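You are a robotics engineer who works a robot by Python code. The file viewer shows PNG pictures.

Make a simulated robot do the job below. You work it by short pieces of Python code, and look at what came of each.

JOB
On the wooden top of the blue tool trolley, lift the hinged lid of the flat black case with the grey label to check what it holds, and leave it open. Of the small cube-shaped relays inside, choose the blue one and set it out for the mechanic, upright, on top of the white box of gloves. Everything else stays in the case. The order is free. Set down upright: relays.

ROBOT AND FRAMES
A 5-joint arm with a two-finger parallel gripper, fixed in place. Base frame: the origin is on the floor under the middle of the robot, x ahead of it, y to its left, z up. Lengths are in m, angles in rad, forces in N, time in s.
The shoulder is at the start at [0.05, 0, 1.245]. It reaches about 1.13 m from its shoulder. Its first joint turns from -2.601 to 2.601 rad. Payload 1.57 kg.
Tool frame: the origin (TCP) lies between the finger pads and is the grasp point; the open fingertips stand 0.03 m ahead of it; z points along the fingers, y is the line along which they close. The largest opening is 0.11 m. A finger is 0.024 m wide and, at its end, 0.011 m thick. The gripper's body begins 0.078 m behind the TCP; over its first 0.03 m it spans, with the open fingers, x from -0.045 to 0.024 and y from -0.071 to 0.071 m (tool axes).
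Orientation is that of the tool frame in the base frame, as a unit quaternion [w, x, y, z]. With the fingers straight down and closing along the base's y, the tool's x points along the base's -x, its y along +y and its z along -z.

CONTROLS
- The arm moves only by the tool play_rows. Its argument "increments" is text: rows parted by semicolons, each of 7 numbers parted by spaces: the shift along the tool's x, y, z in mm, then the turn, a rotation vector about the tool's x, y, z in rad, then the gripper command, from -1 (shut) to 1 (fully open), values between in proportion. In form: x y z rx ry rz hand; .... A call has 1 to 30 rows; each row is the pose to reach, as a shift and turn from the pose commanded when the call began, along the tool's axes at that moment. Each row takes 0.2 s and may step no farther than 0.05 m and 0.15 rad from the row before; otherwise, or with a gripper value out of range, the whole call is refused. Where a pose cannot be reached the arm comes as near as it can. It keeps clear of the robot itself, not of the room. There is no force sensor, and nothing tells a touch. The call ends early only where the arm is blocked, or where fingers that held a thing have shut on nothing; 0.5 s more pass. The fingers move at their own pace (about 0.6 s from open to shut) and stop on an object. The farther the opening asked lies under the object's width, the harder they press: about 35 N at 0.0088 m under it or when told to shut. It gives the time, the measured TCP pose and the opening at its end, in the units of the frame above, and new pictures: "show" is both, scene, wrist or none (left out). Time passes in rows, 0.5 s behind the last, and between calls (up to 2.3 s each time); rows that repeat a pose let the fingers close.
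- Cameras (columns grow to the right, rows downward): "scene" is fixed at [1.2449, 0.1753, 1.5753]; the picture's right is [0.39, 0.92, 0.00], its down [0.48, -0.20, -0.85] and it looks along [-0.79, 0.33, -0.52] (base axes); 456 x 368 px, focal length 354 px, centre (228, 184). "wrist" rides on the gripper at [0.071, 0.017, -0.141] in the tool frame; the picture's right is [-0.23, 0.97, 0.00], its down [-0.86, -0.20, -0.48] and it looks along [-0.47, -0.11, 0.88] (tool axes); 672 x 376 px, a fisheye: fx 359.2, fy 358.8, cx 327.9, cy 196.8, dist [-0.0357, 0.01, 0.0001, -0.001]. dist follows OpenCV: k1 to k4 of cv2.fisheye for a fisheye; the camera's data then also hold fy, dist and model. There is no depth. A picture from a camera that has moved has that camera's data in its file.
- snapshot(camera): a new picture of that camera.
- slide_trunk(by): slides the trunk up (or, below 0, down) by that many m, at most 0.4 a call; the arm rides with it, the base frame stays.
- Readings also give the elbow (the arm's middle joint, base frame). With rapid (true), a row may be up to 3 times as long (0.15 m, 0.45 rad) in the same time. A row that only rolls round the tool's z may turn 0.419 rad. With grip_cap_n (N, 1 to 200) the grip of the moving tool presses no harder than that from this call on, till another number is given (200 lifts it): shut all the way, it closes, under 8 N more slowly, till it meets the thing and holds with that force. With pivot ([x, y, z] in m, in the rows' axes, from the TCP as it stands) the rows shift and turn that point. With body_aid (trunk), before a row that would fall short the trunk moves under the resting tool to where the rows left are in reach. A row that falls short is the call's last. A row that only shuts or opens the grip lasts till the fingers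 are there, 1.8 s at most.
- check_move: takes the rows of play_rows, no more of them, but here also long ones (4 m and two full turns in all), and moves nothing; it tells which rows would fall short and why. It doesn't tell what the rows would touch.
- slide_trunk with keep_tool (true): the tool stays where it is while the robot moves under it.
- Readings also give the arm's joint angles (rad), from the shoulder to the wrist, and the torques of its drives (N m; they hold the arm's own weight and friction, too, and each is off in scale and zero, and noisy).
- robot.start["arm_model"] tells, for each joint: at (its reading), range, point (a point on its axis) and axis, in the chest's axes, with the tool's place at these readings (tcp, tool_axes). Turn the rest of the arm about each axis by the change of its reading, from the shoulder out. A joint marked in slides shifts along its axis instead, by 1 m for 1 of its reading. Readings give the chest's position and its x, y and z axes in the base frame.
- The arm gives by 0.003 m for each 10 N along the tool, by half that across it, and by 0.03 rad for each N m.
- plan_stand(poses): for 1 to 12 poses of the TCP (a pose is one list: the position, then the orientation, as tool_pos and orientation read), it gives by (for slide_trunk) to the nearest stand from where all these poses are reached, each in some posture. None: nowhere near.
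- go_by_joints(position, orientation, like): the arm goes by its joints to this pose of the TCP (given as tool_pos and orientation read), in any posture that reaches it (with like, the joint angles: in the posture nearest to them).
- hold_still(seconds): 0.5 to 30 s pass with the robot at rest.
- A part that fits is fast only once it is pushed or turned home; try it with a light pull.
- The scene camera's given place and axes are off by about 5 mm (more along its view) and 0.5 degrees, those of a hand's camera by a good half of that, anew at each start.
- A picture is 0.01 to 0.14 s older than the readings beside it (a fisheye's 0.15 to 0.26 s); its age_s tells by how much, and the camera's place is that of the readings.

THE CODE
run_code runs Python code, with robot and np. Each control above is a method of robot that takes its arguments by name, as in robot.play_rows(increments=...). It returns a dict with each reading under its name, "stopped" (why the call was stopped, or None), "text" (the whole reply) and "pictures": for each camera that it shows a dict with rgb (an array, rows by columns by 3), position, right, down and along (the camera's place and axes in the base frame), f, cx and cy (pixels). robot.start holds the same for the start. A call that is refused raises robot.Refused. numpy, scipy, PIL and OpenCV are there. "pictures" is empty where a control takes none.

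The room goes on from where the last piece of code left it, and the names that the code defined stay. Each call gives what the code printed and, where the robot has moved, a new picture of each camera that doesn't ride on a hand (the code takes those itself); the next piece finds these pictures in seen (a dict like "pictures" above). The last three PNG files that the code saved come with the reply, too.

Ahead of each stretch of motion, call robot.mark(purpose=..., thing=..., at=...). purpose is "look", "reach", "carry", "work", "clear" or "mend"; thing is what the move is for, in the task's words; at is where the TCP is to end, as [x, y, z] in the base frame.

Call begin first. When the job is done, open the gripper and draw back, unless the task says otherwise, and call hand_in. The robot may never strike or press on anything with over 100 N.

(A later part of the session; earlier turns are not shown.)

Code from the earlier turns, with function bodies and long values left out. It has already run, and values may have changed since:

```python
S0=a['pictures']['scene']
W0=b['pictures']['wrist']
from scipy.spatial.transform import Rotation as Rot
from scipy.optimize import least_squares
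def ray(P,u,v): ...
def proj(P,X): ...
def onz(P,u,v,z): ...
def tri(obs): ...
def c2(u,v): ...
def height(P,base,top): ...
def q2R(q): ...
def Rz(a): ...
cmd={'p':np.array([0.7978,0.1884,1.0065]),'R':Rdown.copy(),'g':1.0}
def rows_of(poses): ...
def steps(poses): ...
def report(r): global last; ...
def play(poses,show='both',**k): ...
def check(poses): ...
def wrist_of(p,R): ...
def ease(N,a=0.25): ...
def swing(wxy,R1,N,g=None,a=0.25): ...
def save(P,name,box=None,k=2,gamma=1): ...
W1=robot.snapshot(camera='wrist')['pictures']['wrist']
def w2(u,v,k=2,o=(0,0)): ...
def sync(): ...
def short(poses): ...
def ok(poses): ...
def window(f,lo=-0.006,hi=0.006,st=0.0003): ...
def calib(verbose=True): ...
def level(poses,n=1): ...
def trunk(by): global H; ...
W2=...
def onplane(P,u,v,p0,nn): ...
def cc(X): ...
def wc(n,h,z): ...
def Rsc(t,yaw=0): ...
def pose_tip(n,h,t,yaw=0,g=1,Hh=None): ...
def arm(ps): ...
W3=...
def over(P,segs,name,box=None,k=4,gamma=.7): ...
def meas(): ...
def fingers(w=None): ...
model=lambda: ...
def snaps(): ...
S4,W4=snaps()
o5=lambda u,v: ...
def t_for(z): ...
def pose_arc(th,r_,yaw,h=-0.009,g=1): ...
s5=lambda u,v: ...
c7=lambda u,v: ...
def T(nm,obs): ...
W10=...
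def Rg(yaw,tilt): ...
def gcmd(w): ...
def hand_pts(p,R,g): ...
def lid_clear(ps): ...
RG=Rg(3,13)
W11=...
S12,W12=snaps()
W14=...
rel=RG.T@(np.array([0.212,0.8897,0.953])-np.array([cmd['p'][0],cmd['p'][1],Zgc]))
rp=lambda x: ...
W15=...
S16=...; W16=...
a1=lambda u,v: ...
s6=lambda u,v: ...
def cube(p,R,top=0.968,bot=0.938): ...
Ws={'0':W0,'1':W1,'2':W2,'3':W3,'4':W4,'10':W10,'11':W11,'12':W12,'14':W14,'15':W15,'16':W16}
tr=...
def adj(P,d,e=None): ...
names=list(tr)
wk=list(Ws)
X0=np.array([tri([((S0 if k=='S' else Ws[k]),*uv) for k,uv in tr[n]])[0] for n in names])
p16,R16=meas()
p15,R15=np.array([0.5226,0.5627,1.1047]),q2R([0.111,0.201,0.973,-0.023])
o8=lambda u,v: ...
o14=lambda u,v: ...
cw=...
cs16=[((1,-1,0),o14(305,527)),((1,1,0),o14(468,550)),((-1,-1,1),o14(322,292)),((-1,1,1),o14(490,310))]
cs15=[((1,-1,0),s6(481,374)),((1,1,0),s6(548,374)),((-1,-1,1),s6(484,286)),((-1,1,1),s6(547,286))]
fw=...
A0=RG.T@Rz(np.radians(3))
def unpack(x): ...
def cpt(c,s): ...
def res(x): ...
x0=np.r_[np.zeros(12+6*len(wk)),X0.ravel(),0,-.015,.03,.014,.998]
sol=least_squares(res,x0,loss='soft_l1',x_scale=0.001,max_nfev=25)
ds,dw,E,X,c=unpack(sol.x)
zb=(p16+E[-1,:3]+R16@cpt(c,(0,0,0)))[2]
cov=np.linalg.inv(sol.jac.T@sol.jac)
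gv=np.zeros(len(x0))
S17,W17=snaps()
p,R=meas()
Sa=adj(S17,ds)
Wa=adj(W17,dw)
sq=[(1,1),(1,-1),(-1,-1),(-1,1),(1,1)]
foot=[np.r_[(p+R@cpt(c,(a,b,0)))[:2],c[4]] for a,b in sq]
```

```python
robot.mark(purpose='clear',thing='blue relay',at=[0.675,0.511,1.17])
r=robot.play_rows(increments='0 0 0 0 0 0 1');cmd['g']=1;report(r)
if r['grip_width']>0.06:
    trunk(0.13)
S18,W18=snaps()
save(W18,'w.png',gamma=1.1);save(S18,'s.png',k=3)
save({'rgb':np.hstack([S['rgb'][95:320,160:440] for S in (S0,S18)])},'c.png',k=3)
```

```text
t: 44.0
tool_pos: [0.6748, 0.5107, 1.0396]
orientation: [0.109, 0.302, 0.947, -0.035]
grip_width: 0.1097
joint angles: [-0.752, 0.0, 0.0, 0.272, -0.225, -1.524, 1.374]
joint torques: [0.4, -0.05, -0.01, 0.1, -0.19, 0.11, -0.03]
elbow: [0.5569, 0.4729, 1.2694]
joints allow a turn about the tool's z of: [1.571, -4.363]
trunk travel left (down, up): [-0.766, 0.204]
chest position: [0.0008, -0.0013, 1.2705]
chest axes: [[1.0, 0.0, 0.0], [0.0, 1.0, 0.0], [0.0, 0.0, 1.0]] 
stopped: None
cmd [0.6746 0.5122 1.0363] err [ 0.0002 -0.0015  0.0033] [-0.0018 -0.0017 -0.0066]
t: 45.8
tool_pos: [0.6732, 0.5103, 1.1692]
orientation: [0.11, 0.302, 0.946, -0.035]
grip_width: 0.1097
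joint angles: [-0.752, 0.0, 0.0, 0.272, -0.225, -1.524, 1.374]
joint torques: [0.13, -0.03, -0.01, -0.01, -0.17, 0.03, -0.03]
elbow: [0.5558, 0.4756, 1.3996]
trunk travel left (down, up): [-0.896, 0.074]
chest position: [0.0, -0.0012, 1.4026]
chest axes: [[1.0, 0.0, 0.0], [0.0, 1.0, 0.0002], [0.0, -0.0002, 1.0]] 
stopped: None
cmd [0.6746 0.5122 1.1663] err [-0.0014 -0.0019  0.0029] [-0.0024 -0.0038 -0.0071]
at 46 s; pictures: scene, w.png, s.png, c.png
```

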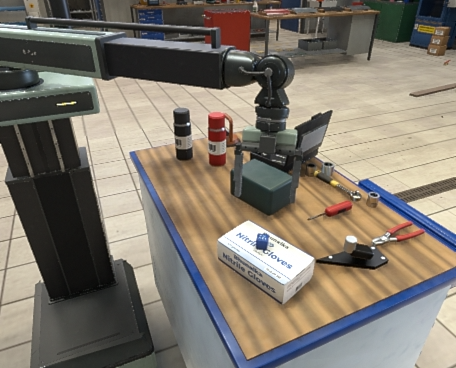

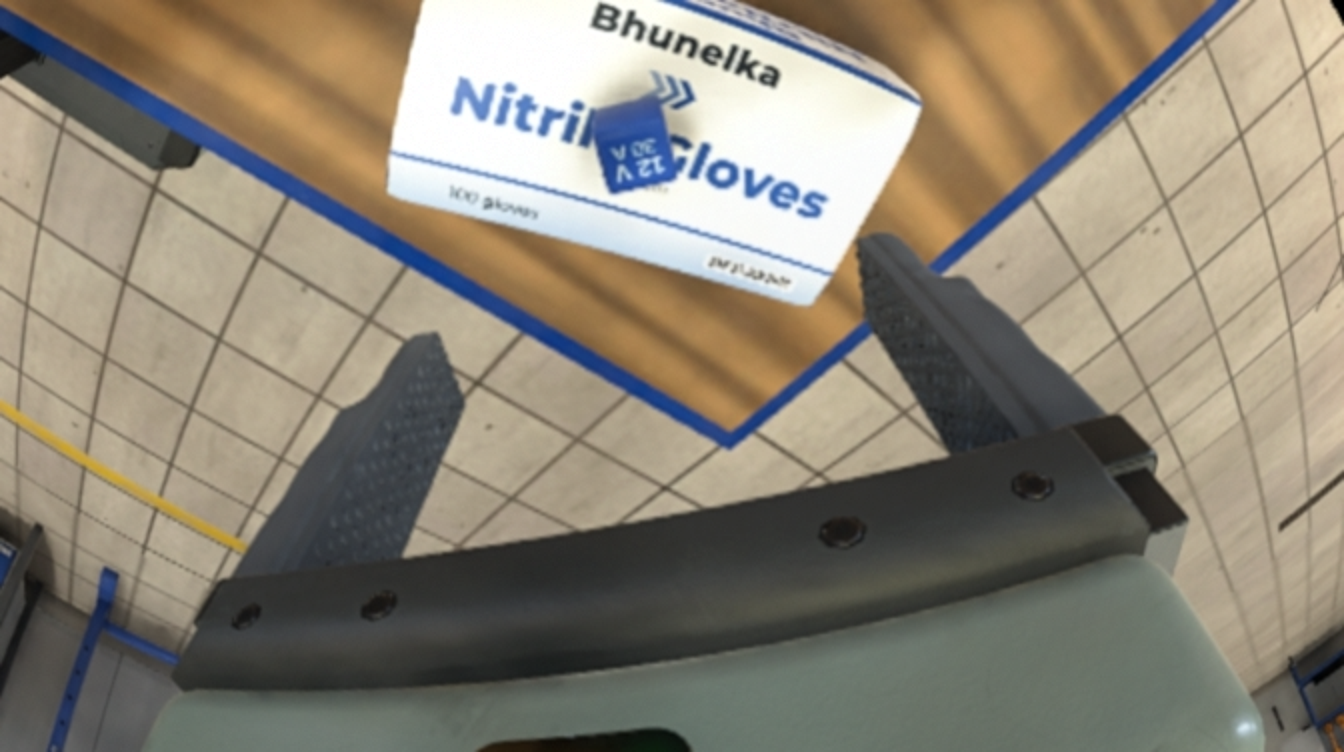

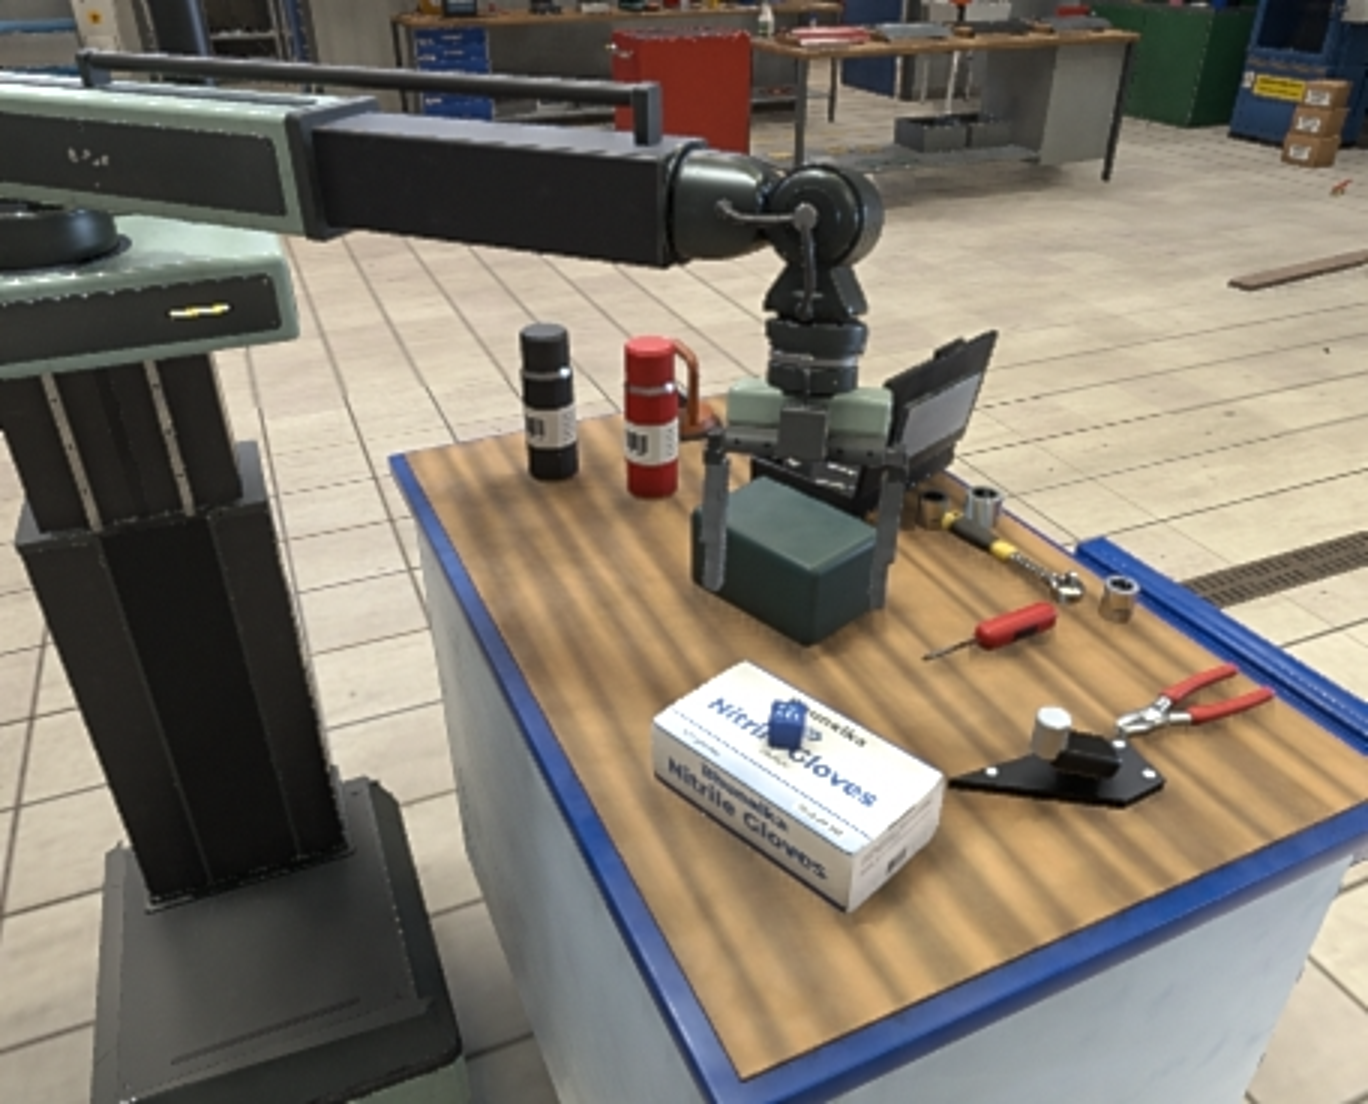

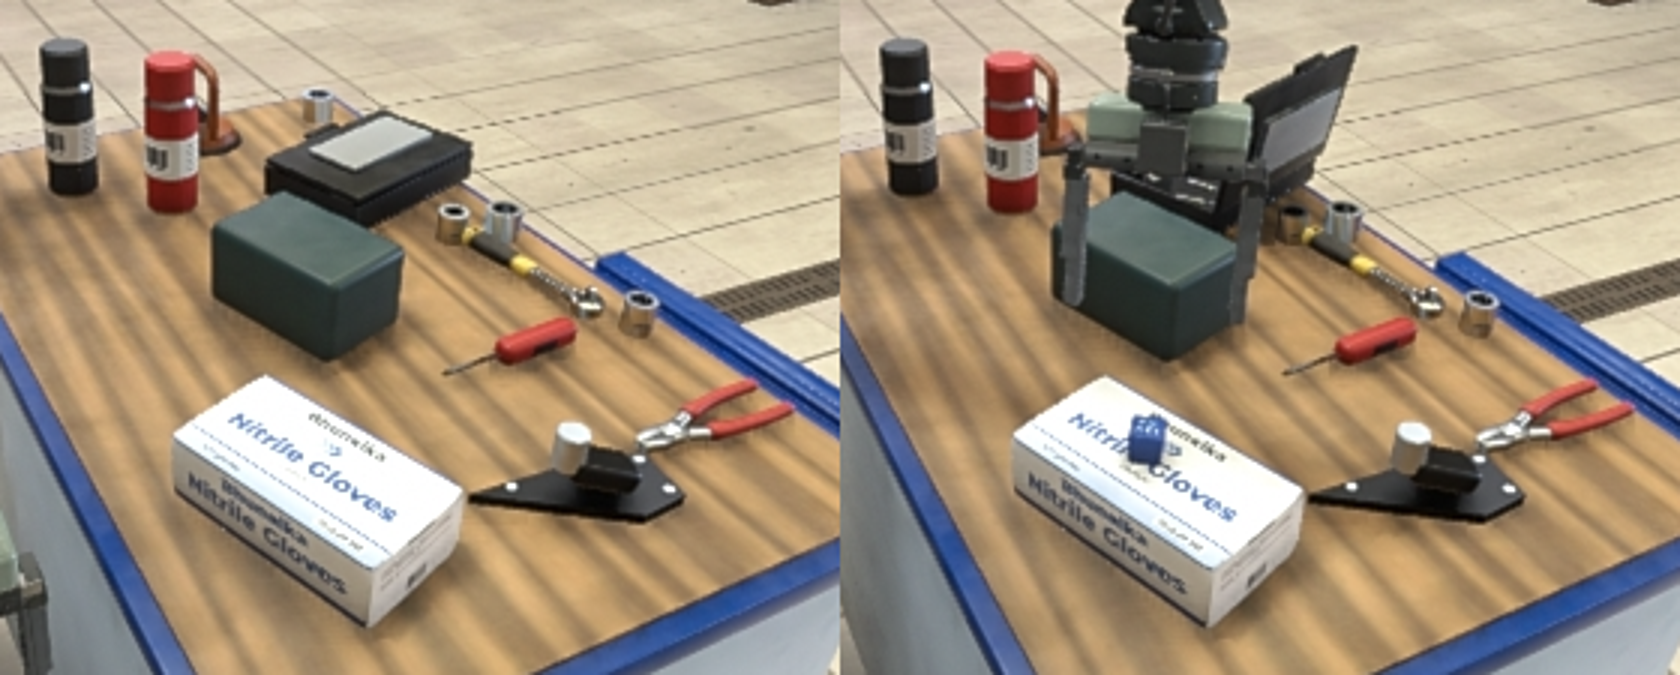

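Request:
hand_in()

```text
Handed in.
```

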